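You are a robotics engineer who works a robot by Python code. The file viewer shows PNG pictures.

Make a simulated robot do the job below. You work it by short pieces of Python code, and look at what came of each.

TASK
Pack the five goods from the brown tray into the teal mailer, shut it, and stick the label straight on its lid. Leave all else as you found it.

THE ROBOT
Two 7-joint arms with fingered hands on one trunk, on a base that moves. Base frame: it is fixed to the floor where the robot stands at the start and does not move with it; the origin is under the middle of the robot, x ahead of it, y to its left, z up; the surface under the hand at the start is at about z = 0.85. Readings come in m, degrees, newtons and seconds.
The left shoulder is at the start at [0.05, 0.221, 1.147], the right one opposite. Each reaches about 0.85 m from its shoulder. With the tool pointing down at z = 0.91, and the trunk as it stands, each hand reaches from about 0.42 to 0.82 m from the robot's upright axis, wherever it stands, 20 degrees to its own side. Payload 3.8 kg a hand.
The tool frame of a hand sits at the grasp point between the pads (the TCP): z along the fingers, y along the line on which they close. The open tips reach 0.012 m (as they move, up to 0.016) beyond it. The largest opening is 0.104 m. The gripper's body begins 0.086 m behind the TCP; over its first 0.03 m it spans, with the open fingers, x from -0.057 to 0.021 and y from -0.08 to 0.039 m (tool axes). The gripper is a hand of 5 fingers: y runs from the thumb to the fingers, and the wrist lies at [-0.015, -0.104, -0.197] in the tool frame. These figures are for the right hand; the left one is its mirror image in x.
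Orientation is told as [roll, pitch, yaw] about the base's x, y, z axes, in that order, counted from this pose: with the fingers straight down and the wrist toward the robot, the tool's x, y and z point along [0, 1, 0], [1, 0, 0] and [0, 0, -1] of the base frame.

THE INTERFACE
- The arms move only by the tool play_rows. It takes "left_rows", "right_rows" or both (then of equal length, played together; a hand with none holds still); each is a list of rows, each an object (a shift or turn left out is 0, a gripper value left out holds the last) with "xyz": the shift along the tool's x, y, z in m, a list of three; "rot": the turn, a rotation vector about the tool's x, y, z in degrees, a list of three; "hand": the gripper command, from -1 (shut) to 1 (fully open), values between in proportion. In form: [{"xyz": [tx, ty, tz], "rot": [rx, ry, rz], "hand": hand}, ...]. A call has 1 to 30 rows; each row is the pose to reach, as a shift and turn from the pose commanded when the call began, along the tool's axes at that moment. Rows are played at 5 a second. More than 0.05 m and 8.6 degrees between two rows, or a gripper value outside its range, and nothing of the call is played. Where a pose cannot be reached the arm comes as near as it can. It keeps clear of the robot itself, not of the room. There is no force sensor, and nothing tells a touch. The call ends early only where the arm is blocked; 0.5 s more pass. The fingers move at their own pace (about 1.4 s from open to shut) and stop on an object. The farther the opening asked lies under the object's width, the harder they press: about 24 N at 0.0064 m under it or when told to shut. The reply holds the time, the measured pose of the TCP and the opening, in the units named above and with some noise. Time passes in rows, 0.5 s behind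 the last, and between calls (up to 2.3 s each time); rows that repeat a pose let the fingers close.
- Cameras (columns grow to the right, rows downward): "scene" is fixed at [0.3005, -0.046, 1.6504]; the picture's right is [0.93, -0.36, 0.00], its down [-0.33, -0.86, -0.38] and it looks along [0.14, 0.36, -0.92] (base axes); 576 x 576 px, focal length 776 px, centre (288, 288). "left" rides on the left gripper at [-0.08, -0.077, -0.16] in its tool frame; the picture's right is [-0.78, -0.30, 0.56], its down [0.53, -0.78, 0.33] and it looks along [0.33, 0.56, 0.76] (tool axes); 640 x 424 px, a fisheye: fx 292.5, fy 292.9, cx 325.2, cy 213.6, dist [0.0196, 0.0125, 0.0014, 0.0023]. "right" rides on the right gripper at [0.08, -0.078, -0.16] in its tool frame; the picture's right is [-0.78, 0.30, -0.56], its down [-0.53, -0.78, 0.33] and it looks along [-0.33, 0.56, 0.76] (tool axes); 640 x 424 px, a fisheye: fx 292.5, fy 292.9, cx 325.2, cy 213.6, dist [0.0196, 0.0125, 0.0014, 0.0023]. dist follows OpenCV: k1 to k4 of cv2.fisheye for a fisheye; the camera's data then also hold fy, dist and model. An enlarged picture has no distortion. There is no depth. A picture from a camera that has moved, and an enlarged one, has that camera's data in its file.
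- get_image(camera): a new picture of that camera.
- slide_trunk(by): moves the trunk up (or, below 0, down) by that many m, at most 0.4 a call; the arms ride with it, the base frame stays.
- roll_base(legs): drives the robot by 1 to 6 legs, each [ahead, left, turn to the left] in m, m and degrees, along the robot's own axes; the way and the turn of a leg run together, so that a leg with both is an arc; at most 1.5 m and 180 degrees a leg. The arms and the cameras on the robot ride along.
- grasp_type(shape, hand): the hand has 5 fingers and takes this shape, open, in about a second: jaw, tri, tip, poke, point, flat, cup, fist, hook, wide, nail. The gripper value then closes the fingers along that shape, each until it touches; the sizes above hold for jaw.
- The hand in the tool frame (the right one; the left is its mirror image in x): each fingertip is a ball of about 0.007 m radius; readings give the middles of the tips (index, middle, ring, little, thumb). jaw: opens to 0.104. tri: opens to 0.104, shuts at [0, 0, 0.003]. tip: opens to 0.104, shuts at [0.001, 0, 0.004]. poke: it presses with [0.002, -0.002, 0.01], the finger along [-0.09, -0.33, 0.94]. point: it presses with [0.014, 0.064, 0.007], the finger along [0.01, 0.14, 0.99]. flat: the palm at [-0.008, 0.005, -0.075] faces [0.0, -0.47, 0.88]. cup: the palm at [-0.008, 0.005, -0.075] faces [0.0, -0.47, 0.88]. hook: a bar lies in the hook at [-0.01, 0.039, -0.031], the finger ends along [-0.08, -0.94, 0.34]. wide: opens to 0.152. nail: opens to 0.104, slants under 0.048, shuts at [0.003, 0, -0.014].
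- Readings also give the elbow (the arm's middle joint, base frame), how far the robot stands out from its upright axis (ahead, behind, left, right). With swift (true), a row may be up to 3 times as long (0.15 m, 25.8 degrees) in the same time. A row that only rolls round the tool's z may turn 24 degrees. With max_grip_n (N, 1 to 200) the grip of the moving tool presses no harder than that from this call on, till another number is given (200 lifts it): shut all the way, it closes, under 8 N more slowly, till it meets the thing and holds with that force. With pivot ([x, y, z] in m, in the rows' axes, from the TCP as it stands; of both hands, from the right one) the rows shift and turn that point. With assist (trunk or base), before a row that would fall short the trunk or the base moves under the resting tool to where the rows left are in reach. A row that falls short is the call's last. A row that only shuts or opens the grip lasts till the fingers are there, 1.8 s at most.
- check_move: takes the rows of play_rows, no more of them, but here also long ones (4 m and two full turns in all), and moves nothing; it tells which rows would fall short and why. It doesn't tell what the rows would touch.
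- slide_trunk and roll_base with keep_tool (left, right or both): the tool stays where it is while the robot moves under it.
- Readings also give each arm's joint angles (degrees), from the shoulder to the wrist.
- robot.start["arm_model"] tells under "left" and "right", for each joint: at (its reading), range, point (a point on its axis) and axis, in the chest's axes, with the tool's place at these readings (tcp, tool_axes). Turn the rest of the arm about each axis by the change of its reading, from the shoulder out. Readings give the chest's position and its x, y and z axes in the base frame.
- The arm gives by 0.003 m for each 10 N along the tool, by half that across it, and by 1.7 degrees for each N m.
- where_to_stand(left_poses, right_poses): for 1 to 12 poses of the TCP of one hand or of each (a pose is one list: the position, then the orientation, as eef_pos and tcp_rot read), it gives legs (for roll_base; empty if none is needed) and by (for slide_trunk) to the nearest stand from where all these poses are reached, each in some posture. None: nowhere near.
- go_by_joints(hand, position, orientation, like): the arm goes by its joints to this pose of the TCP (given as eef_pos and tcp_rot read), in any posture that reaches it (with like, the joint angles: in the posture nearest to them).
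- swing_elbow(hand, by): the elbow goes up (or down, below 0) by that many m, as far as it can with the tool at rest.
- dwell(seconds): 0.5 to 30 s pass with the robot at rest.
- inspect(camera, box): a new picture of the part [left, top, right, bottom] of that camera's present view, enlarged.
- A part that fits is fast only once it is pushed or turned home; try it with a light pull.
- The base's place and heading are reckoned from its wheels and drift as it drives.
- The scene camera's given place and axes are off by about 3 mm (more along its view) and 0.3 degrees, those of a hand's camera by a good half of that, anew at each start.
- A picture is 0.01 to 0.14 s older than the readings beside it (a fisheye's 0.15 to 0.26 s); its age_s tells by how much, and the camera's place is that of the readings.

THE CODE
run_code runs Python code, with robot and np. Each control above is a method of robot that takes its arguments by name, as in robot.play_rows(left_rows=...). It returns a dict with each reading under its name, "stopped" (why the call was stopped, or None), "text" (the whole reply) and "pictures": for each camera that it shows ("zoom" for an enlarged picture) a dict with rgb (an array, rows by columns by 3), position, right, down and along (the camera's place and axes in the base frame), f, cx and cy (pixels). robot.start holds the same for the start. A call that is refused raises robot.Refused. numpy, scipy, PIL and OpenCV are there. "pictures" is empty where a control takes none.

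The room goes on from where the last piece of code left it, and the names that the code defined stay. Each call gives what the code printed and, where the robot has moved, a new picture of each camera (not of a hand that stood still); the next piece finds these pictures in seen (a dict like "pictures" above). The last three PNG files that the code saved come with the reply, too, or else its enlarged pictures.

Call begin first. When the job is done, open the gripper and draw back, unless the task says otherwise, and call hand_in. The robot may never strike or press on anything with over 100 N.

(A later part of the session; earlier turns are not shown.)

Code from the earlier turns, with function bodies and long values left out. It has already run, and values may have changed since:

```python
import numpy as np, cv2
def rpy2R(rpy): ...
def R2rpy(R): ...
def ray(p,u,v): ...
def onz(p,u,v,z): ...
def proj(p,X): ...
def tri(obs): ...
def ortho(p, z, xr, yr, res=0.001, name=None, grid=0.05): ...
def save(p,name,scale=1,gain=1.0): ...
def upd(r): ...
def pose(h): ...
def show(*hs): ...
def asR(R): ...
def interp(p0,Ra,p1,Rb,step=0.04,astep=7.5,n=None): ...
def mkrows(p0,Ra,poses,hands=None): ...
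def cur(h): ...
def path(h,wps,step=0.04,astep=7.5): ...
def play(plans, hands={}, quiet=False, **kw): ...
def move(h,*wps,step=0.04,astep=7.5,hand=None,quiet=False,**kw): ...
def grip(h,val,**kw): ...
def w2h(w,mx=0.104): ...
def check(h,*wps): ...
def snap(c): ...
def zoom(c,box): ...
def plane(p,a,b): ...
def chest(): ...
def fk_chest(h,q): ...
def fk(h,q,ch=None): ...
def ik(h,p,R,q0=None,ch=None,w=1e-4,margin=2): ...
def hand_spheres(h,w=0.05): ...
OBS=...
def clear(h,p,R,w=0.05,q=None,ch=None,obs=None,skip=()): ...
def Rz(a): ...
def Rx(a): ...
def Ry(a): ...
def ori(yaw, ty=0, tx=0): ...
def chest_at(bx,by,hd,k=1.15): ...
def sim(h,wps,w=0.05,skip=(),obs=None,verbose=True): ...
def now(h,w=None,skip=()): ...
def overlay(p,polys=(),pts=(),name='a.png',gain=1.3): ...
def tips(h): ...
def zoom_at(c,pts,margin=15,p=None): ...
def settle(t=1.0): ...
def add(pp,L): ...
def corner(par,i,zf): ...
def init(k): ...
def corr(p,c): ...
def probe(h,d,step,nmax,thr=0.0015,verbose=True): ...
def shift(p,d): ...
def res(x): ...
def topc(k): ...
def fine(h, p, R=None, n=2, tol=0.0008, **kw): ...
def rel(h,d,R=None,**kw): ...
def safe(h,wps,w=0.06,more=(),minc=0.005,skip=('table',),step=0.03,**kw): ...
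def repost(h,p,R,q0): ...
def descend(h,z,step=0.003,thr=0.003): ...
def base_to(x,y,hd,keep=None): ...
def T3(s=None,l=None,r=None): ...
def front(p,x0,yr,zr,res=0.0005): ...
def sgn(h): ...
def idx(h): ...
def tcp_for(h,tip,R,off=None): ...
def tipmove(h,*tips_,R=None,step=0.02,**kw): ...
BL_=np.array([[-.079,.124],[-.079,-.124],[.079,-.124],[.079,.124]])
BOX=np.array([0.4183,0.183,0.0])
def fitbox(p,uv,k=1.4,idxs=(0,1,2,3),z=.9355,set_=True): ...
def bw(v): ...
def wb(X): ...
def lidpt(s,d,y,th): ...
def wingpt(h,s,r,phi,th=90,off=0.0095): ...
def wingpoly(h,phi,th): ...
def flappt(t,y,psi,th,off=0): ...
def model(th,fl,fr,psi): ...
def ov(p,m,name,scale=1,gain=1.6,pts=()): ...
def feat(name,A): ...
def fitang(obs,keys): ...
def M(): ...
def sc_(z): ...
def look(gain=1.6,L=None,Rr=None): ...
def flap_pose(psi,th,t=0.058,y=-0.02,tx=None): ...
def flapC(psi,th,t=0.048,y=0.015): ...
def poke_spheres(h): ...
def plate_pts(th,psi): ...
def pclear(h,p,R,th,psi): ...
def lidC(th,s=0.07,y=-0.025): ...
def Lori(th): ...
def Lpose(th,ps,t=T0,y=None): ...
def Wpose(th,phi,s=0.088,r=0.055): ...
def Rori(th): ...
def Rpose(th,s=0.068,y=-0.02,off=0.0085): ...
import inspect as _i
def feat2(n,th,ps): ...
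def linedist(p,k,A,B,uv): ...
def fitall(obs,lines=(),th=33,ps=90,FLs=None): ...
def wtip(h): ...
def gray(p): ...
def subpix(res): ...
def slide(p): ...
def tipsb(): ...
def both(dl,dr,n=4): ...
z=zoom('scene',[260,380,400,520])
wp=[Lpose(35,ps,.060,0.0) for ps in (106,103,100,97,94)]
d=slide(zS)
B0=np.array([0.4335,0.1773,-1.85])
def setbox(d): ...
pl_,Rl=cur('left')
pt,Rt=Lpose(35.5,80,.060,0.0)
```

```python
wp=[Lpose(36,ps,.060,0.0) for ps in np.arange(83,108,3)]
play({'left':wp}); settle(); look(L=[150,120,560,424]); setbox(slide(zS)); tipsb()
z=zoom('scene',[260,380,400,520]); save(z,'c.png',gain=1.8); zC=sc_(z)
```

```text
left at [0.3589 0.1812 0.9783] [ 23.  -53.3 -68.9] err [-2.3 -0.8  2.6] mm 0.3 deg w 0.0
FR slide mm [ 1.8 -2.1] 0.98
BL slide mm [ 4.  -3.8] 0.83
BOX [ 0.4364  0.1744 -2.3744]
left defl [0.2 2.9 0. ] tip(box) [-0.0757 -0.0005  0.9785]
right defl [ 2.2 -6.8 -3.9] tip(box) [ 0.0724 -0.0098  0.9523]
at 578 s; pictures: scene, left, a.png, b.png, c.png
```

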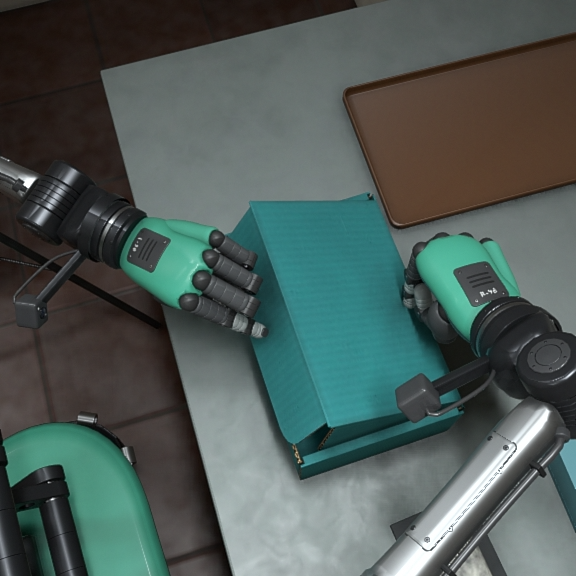

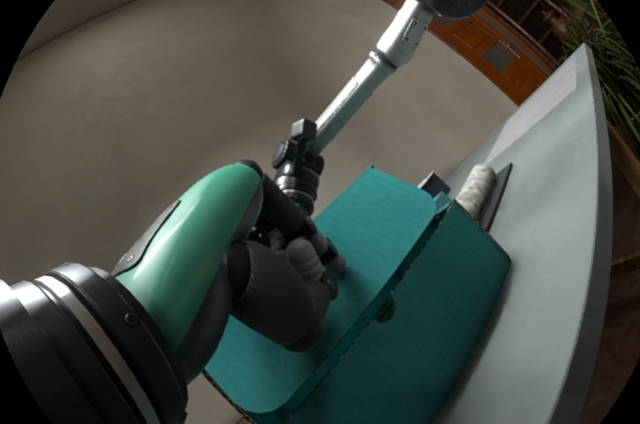

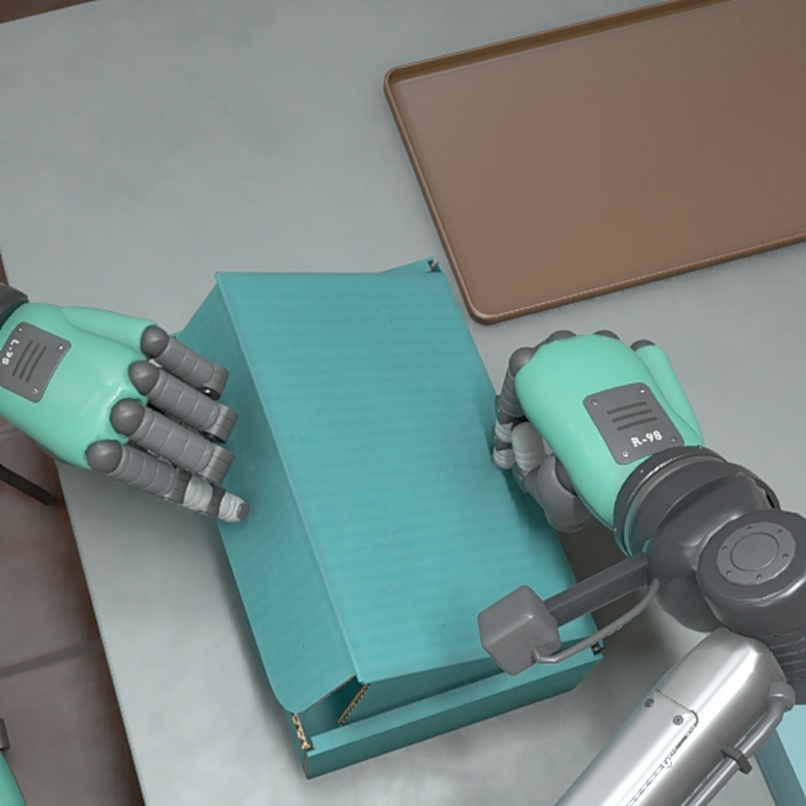

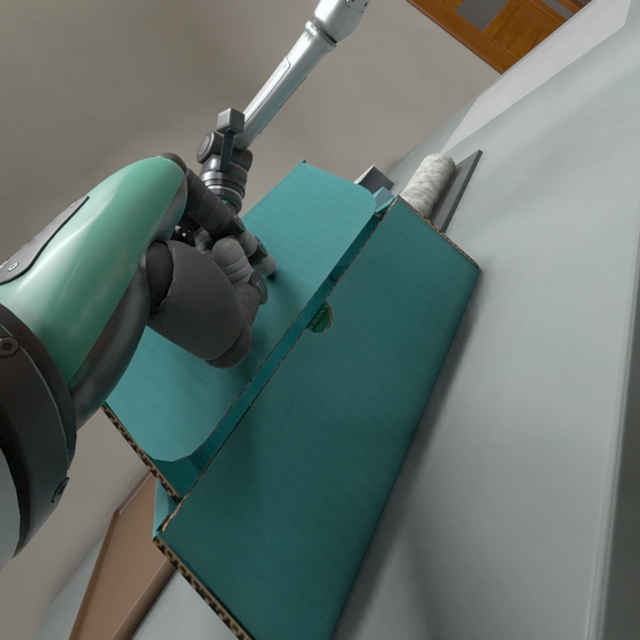

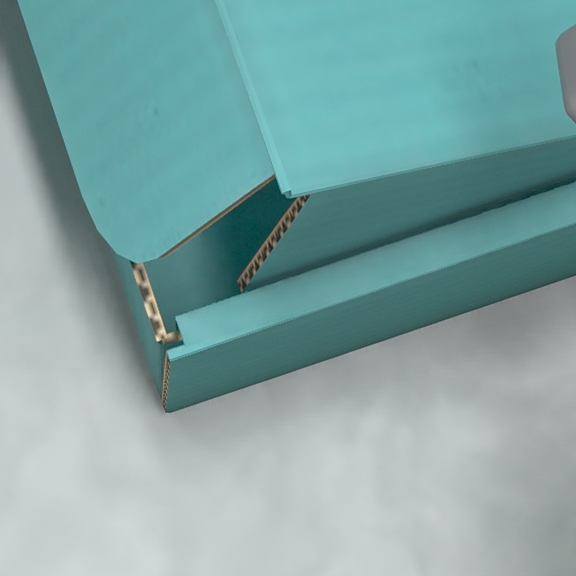

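```python
pl_,Rl=cur('left')
play({'left':[(pl_+np.array([0.0075,0,-0.0015])*i/5,Rl) for i in range(1,6)]}); settle(); look(L=[150,120,560,424]); setbox(slide(zS)); tipsb()
z=zoom('scene',[260,380,400,520]); save(z,'c.png',gain=1.8); zC=sc_(z)
```

```text
left at [0.3647 0.1809 0.9764] [ 23.  -53.2 -69. ] err [-4.  -1.1  2.2] mm 0.4 deg w 0.0
FR slide mm [ 1.9 -2.1] 0.97
BL slide mm [ 4.  -3.9] 0.82
BOX [ 0.4364  0.1743 -2.3757]
left defl [-0.2  1.8  0.3] tip(box) [-0.0698  0.0002  0.9747]
right defl [ 2.7 -7.3 -4.6] tip(box) [ 0.0722 -0.0102  0.954 ]
at 580 s; pictures: scene, left, a.png, b.png, c.png
```

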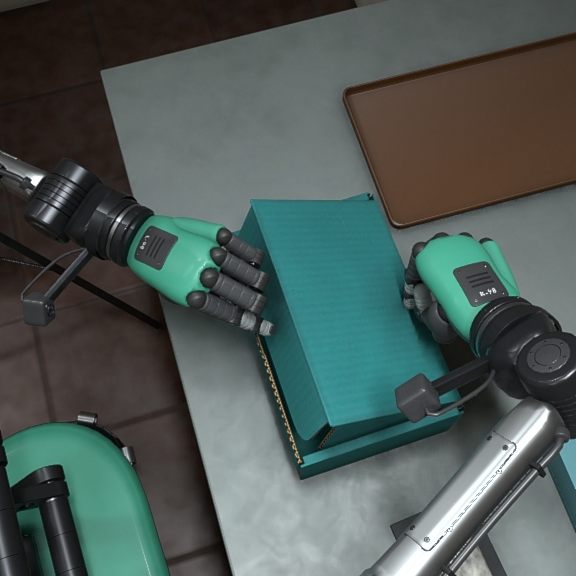

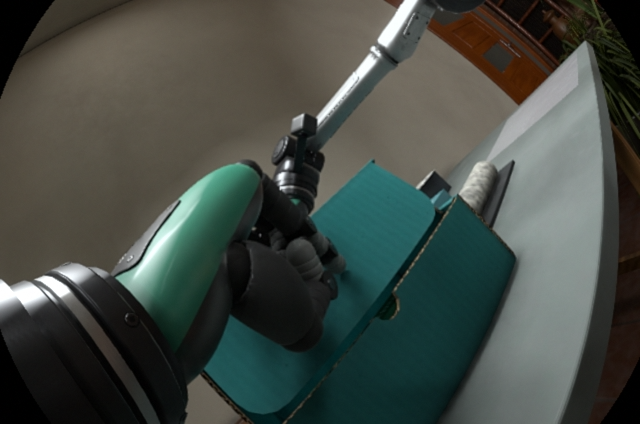

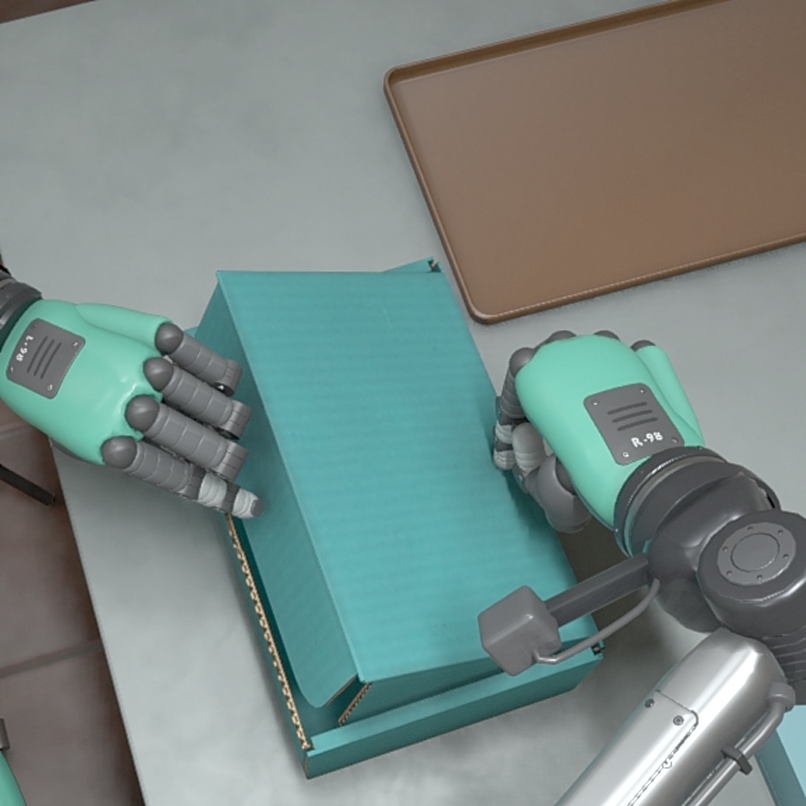

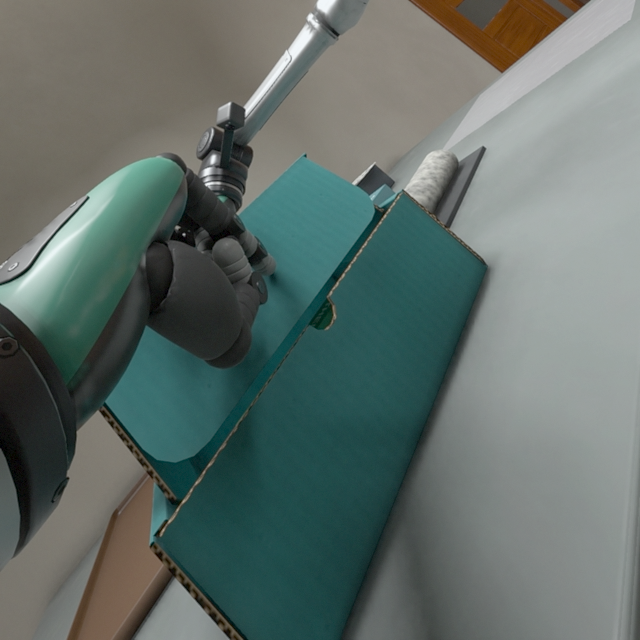

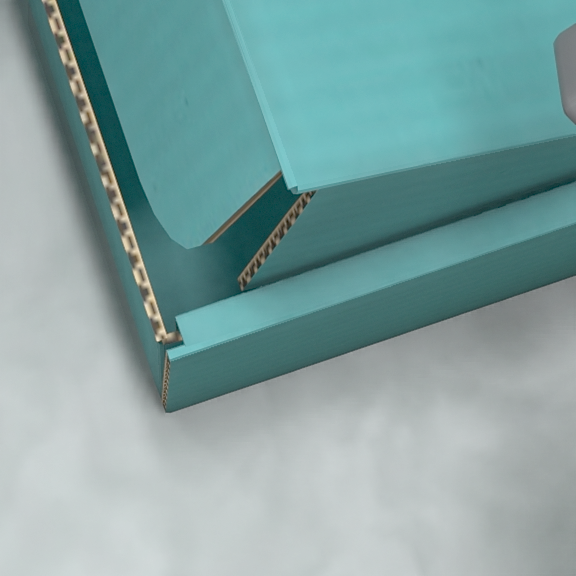

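```python
both([-0.002,0,-0.018],[-0.001,0,-0.002],8); settle(); look(L=[150,120,560,424]); setbox(slide(zS)); tipsb()
z=zoom('scene',[260,380,400,520]); save(z,'c.png',gain=1.8); zC=sc_(z)
```

```text
left at [0.3643 0.1833 0.9573] [ 23.  -53.3 -68.9] err [-2.4  1.3  1.1] mm 0.3 deg w 0.0
  right at [0.5113 0.1681 0.9523] [  6.7 -14.9  84.7] err [-2.7  0.9  3.4] mm 0.2 deg w 0.0001
FR slide mm [ 2.1 -2.2] 0.98
BL slide mm [ 4.2 -4. ] 0.79
BOX [ 0.4367  0.1742 -2.3762]
left defl [-0.8  3.1  0.1] tip(box) [-0.0713  0.0005  0.9574]
right defl [ 2.7 -7.3 -4.6] tip(box) [ 0.0704 -0.0116  0.9529]
at 583 s; pictures: scene, left, a.png, b.png, c.png
```

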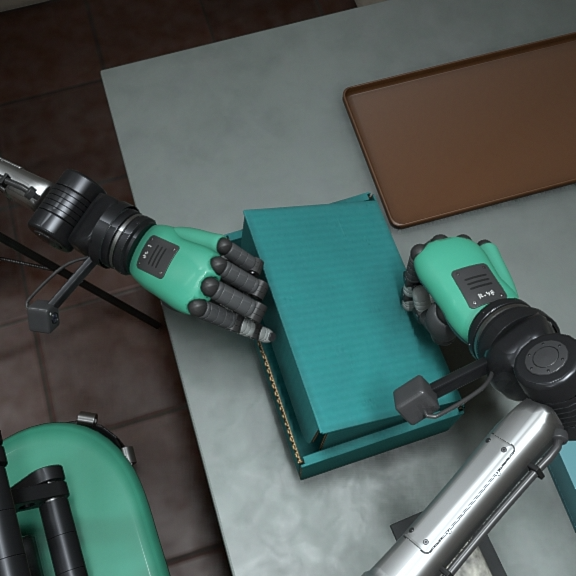

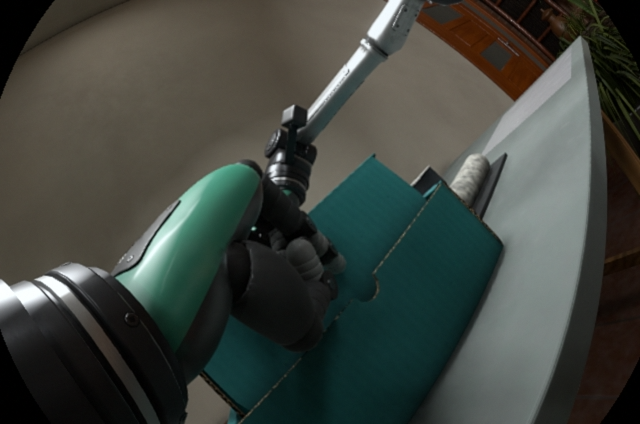

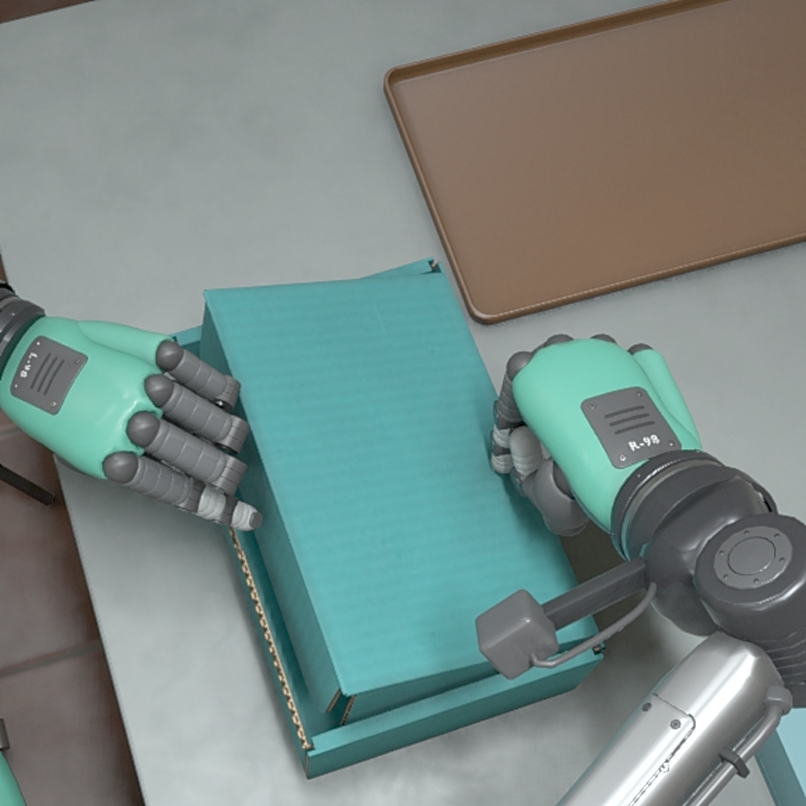

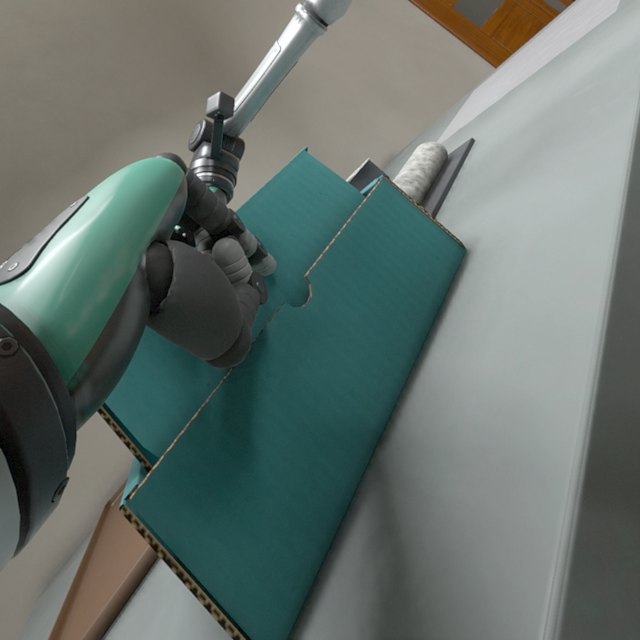

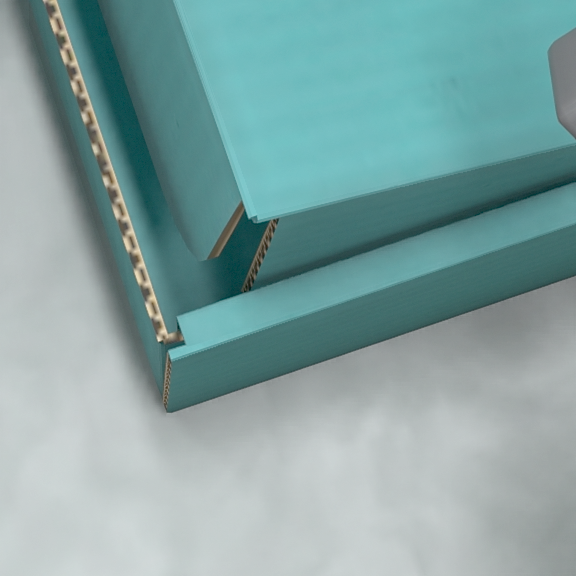

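```python
pl_,Rl=cur('left'); n=10
wr=[Rpose(23,s,y=-0.006,off=0.007) for s in np.linspace(.011,.05,n)]
wl=[(pl_+np.array([-0.006,0,0])*(i+1)/n,Rl) for i in range(n)]
play({'left':wl,'right':wr})
pl_,Rl=cur('left')
play({'left':[(pl_+np.array([-0.030,0,0.006])*(i+1)/6,Rl) for i in range(6)]})
settle(); look(L=[150,120,560,424]); setbox(slide(zS)); tipsb()
z=zoom('scene',[260,380,400,520]); save(z,'c.png',gain=1.8); zC=sc_(z)
```

```text
left at [0.3604 0.1821 0.9571] [ 23.  -53.2 -68.8] err [-0.3  0.1  0.9] mm 0.2 deg w 0.0
  right at [0.4709 0.1643 0.9684] [  5.5 -15.2  84. ] err [-1.9 -1.   1.8] mm 0.3 deg w 0.0001
  left at [0.3301 0.1813 0.9634] [ 23.  -53.2 -68.8] err [-0.6 -0.7  1.2] mm 0.2 deg w 0.0
FR slide mm [ 1.4 -2.7] 0.97
BL slide mm [ 3.  -4.3] 0.83
BOX [ 0.4357  0.1738 -2.2991]
left defl [-0.8  0.9 -1.3] tip(box) [-0.1058 -0.0001  0.9629]
right defl [ 1.6 -6.2 -4.1] tip(box) [ 0.0314 -0.0137  0.9669]
at 588 s; pictures: scene, right, left, a.png, b.png, c.png
```

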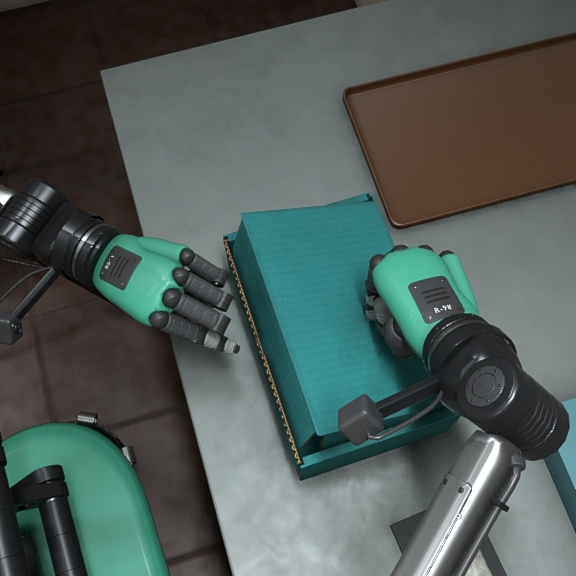

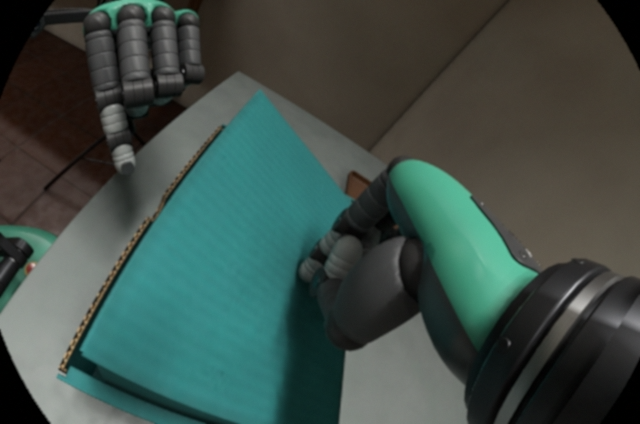

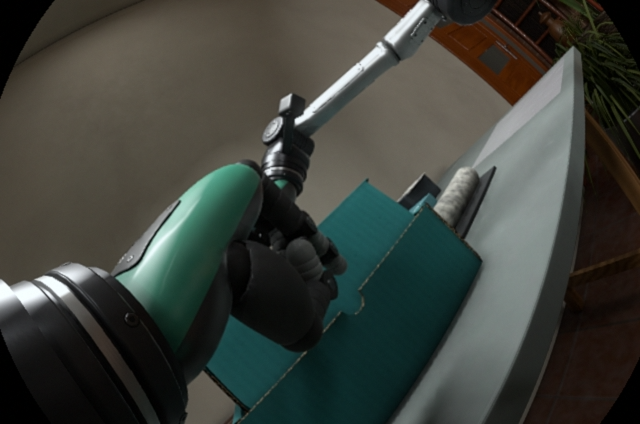

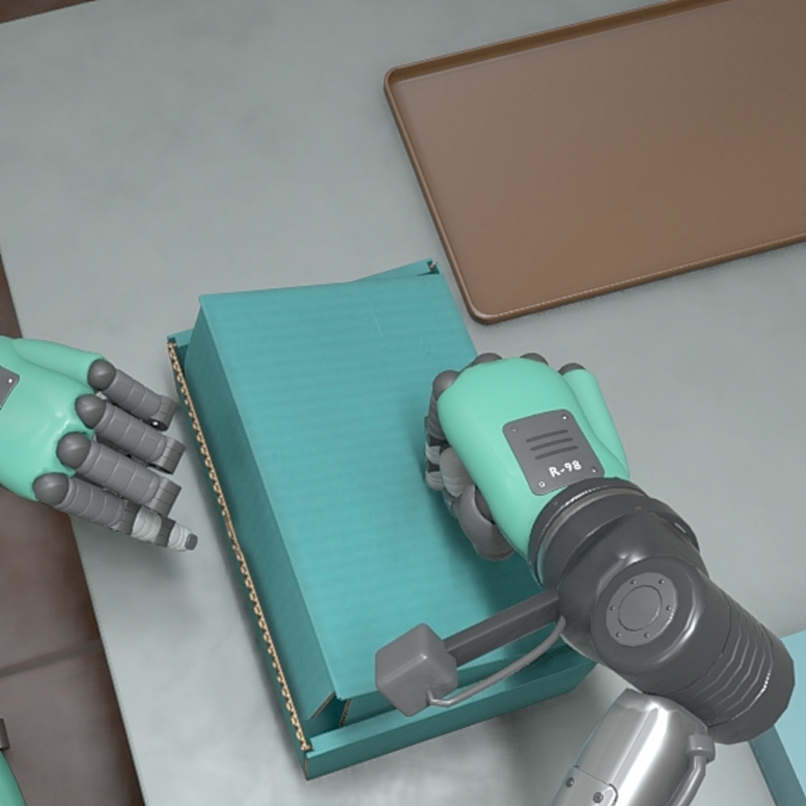

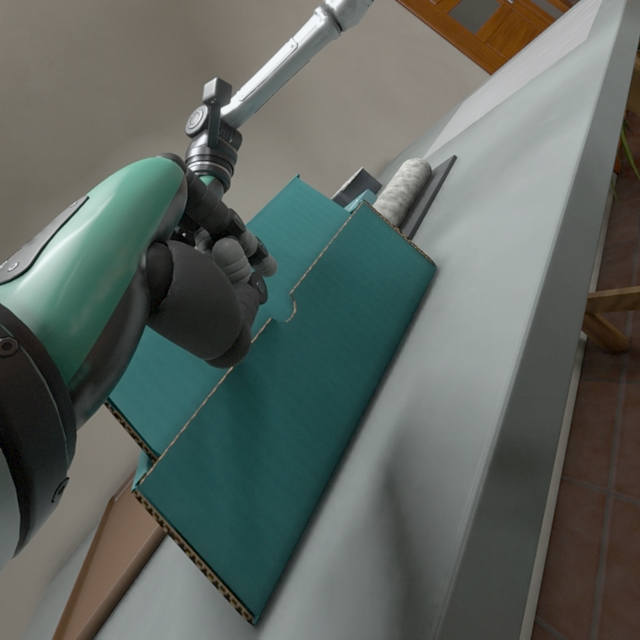

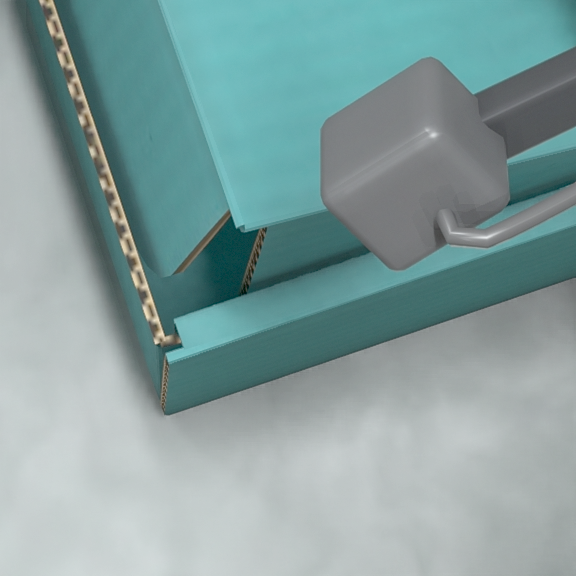

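```python
wr=[Rpose(th,s,y=-0.004,off=0.008) for th,s in zip(np.linspace(23,19,10),np.linspace(.055,.125,10))]
wr2=[Rpose(th,0.125,y=-0.004,off=0.008) for th in np.linspace(18,6,10)]
print(check('right',wr[-1],wr2[-1],Rpose(0,.125,y=-0.004,off=0.005)))
play({'right':wr+wr2})
settle(); look(L=[150,120,560,424]); setbox(slide(zS)); tipsb()
z=zoom('scene',[260,380,400,520]); save(z,'c.png',gain=1.8); zC=sc_(z)
```

```text
every row is in reach
right fingertips at the last pose, as now bent (base frame): [[0.384, 0.164, 0.945], [0.399, 0.153, 0.989], [0.415, 0.147, 0.995], [0.427, 0.142, 1.0], [0.384, 0.156, 0.985]]
{'stopped': None, 'text': 'every row is in reach\nright fingertips at the last pose, as now bent (base frame): [[0.384, 0.164, 0.945], [0.399, 0.153, 0.989], [0.415, 0.147, 0.995], [0.427, 0.142, 1.0], [0.384, 0.156, 0.985]]', 'every row is in reach': '', 'right fingertips at the last pose, as now bent (base frame)': [[0.384, 0.164, 0.945], [0.399, 0.153, 0.989], [0.415, 0.147, 0.995], [0.427, 0.142, 1.0], [0.384, 0.156, 0.985]], 'pictures': {}}
  right at [0.3888 0.1692 0.9625] [  5.4 -15.   84.3] err [-3.  -1.   0.8] mm 0.2 deg w 0.0001
FR slide mm [-4.4 -1.2] 0.97
BL slide mm [-1.6 -3.9] 0.82
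BOX [ 0.4305  0.1747 -2.5978]
left defl [-0.8  0.9 -1.3] tip(box) [-0.1004 -0.0013  0.9629]
right defl [ 2.  -6.9 -4.2] tip(box) [-0.0451 -0.0134  0.9616]
at 594 s; pictures: scene, right, a.png, b.png, c.png
```

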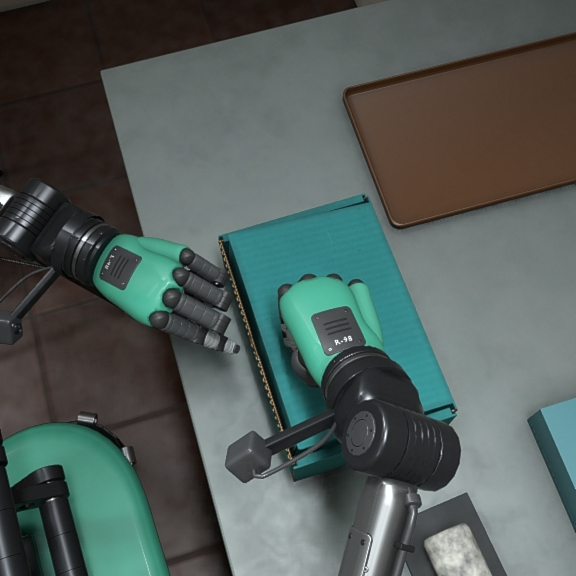

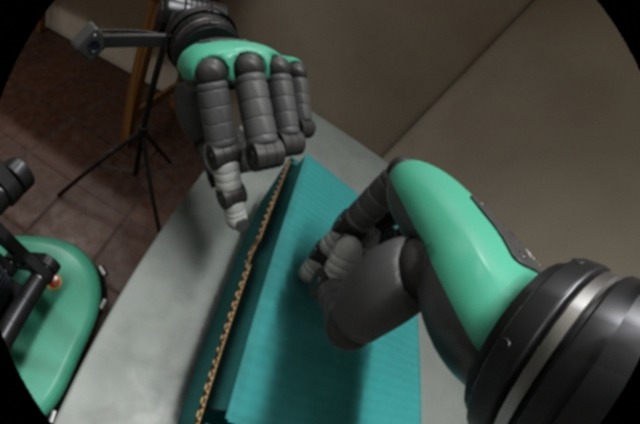

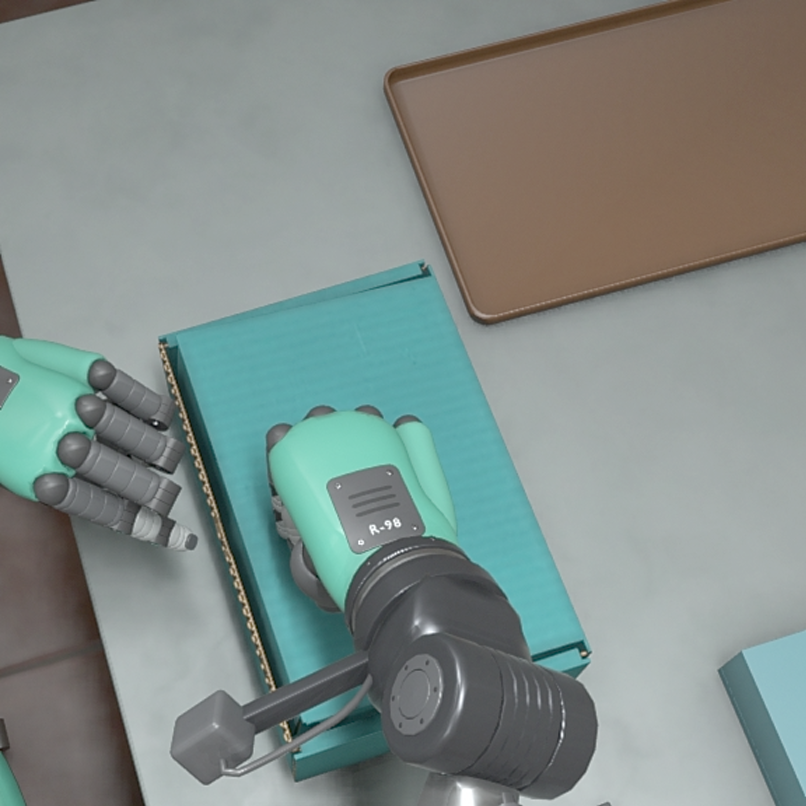

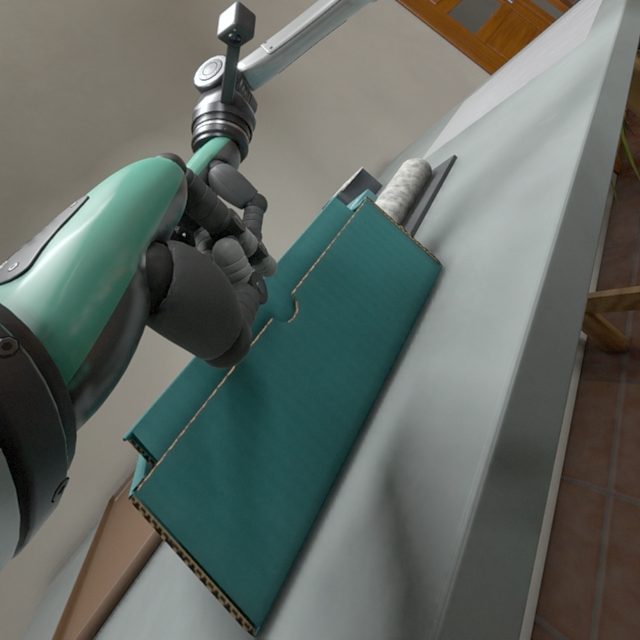

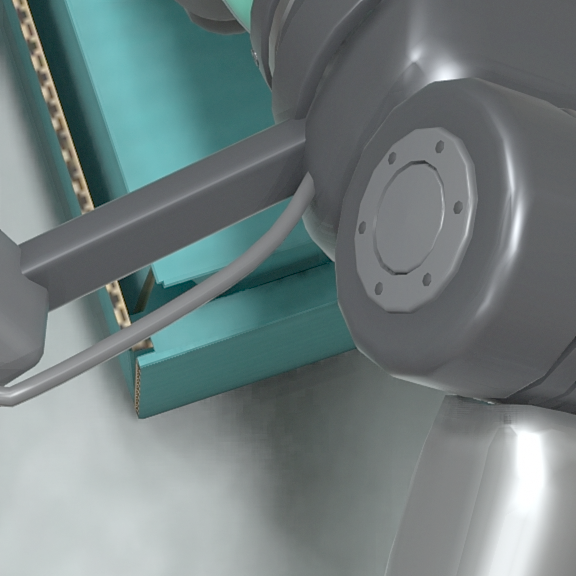

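```python
pr_,Rr_=cur('right')
for dz in (0.005,0.010,0.014,0.017,0.020):
    play({'right':[(pr_+np.array([0,0,-dz+0.002]),Rr_),(pr_+np.array([0,0,-dz]),Rr_)]}); settle(0.5)
    e=pose('right')[0]-cur('right')[0]; print(dz,np.round(e*1000,1),np.round(wb(wtip('right')),4))
    if e[2]>0.004: break
look(L=[150,120,560,424]); setbox(slide(zS)); tipsb()
```

```text
right at [0.39   0.1708 0.9582] [  5.5 -15.1  84.3] err [-1.8  0.6  1.5] mm 0.4 deg w 0.0001
0.005 [-1.7  0.5  1.5] [-0.045  -0.0125  0.9563]
  right at [0.39   0.1686 0.9521] [  5.3 -15.1  84.4] err [-1.8 -1.6  0.4] mm 0.2 deg w 0.0001
0.01 [-1.7 -1.6  0.4] [-0.0449 -0.0146  0.9502]
  right at [0.391  0.1696 0.9492] [  5.3 -15.1  84.4] err [-0.8 -0.6  1.5] mm 0.2 deg w 0.0001
0.014 [-0.8 -0.5  1.5] [-0.0436 -0.0133  0.9471]
  right at [0.3892 0.1692 0.9462] [  5.3 -15.1  84.4] err [-2.6 -1.   1.5] mm 0.2 deg w 0.0001
0.017 [-2.6 -0.9  1.5] [-0.0454 -0.0138  0.9441]
  right at [0.3895 0.1694 0.9427] [  5.2 -15.1  84.4] err [-2.3 -0.8  1. ] mm 0.2 deg w 0.0001
0.02 [-2.3 -0.9  1. ] [-0.0451 -0.0137  0.9406]
FR slide mm [-4.4 -1.3] 0.93
BL slide mm [-1.6 -4. ] 0.78
BOX [ 0.4305  0.1746 -2.579 ]
left defl [-0.8  0.9 -1.3] tip(box) [-0.1005 -0.0012  0.9629]
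right defl [ 2.5 -7.3 -3.3] tip(box) [-0.0451 -0.0136  0.9406]
at 600 s; pictures: scene, right, a.png, b.png
```

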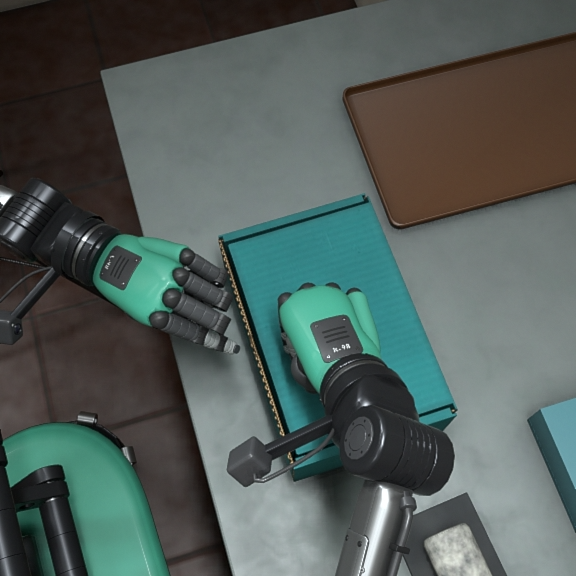

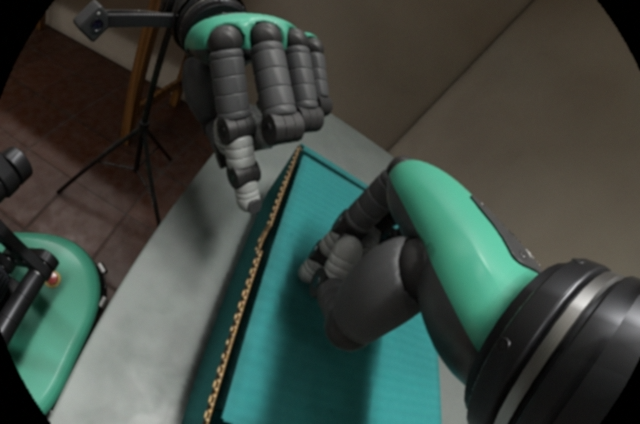

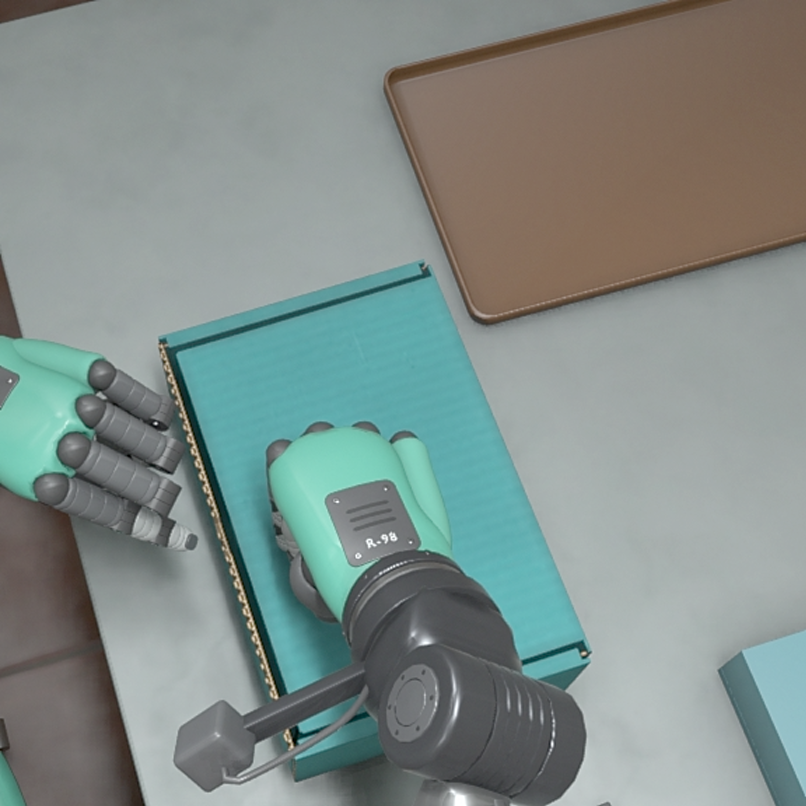

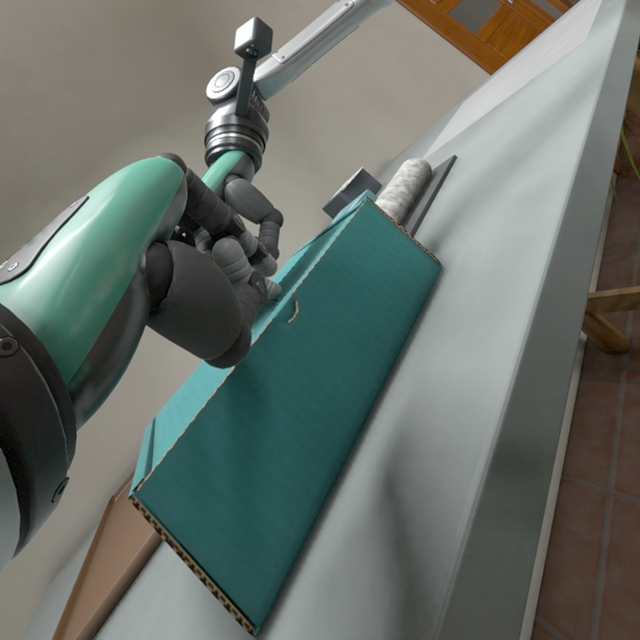

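```python
pr_,Rr_=cur('right')
play({'right':[(pr_+np.array([0,0,0.0025*i]),Rr_) for i in range(1,8)]}); settle(1.5)
look(L=[150,120,560,424],Rr=[100,100,500,424]); setbox(slide(zS)); tipsb()
```

```text
right at [0.3898 0.1699 0.96  ] [  5.3 -15.   84.4] err [-2.  -0.3  0.8] mm 0.2 deg w 0.0001
FR slide mm [-4.4 -1.2] 0.97
BL slide mm [-1.6 -4. ] 0.78
BOX [ 0.4305  0.1747 -2.6079]
left defl [-0.8  0.9 -1.3] tip(box) [-0.1004 -0.0013  0.9629]
right defl [ 0.6  1.  -0.7] tip(box) [-0.0427 -0.0045  0.957 ]
at 603 s; pictures: scene, right, a.png, b.png, c.png
```

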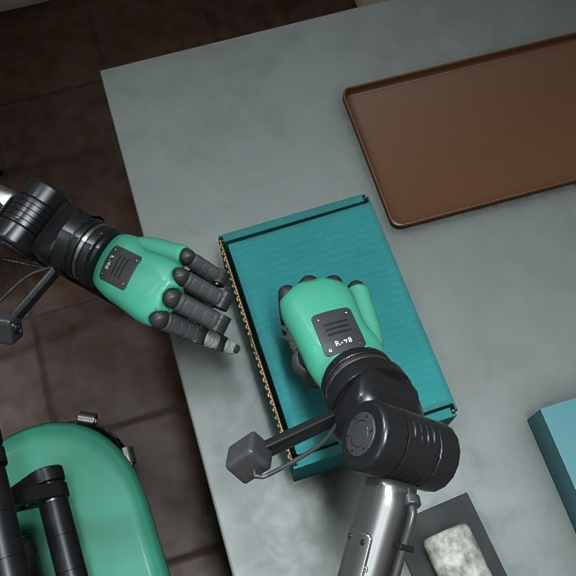

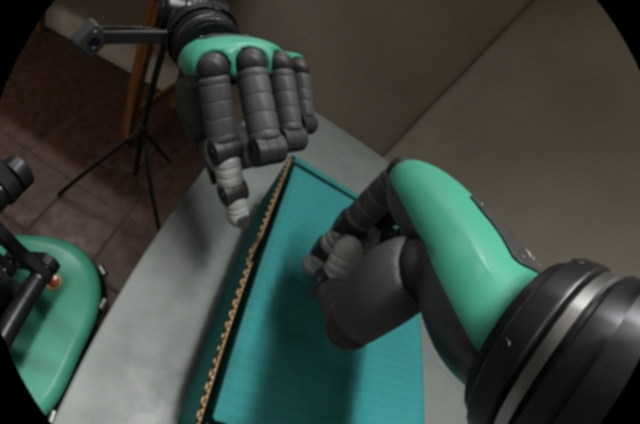

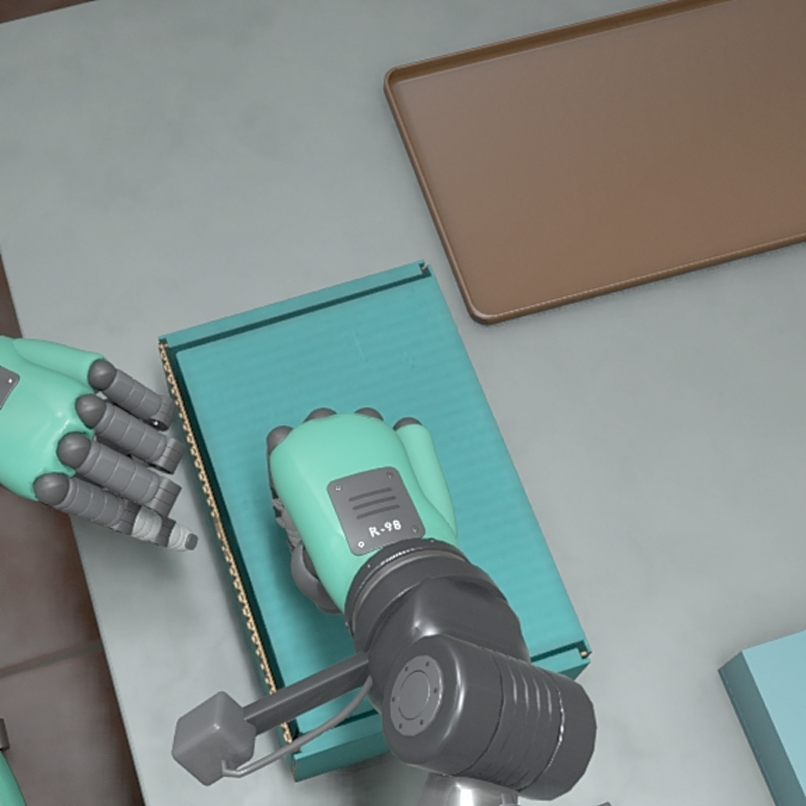

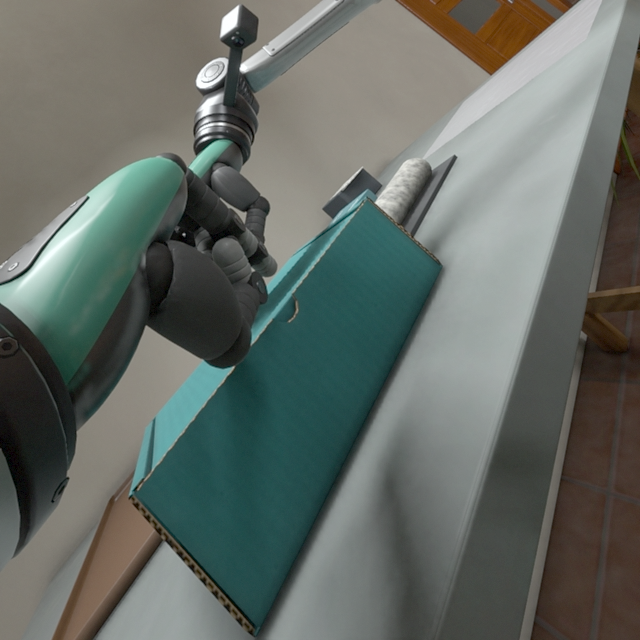

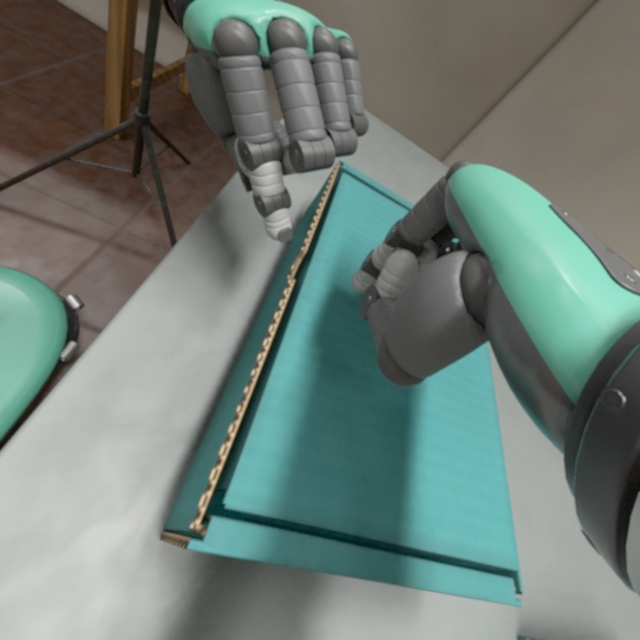

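```python
pl_,Rl=cur('left'); pr_,Rr_=cur('right')
n=8
play({'left':[(pl_+np.array([-0.02,0.05,0.10])*(i+1)/n,Rl) for i in range(n)],'right':[(pr_+np.array([0,-0.02,0.09])*(i+1)/n,Rr_) for i in range(n)]})
move('right',(np.array([0.42,-0.10,1.08]),ori(50,0,-20)),step=0.025)
settle(3); show(); look(); setbox(slide(zS))
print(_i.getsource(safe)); print(OBS)
```

```text
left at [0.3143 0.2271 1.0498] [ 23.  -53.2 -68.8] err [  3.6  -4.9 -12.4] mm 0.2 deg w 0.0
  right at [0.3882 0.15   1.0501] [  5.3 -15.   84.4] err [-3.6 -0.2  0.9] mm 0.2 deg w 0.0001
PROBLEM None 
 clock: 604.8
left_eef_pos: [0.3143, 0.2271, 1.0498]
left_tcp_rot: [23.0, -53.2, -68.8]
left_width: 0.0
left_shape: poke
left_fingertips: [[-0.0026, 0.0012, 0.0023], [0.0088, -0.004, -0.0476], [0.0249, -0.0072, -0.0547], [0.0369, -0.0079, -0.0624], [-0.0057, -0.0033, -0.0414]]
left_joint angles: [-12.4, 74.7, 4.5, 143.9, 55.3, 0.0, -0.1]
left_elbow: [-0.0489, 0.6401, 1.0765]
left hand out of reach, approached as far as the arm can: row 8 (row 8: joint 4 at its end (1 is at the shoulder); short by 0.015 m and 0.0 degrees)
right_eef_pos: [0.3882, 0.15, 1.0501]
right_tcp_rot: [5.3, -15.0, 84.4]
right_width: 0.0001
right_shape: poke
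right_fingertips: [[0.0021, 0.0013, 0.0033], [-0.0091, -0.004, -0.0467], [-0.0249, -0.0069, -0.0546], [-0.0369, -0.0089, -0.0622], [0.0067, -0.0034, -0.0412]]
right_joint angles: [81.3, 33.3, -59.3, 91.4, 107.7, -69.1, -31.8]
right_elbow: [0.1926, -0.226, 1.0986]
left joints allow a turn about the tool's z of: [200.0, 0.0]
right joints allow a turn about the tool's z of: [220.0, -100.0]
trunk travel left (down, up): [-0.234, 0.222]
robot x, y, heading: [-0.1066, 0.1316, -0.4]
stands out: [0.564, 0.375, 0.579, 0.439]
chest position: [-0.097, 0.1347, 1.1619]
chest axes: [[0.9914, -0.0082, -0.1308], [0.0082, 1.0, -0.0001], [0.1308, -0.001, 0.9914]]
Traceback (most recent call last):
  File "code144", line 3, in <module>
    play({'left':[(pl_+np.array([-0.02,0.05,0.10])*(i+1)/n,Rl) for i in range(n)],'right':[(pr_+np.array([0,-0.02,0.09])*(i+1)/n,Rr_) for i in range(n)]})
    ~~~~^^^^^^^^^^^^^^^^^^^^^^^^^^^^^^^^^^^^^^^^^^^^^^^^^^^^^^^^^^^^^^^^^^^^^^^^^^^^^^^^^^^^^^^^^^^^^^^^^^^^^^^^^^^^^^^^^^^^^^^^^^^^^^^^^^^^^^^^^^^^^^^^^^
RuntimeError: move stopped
at 605 s; pictures: scene, right, left
```

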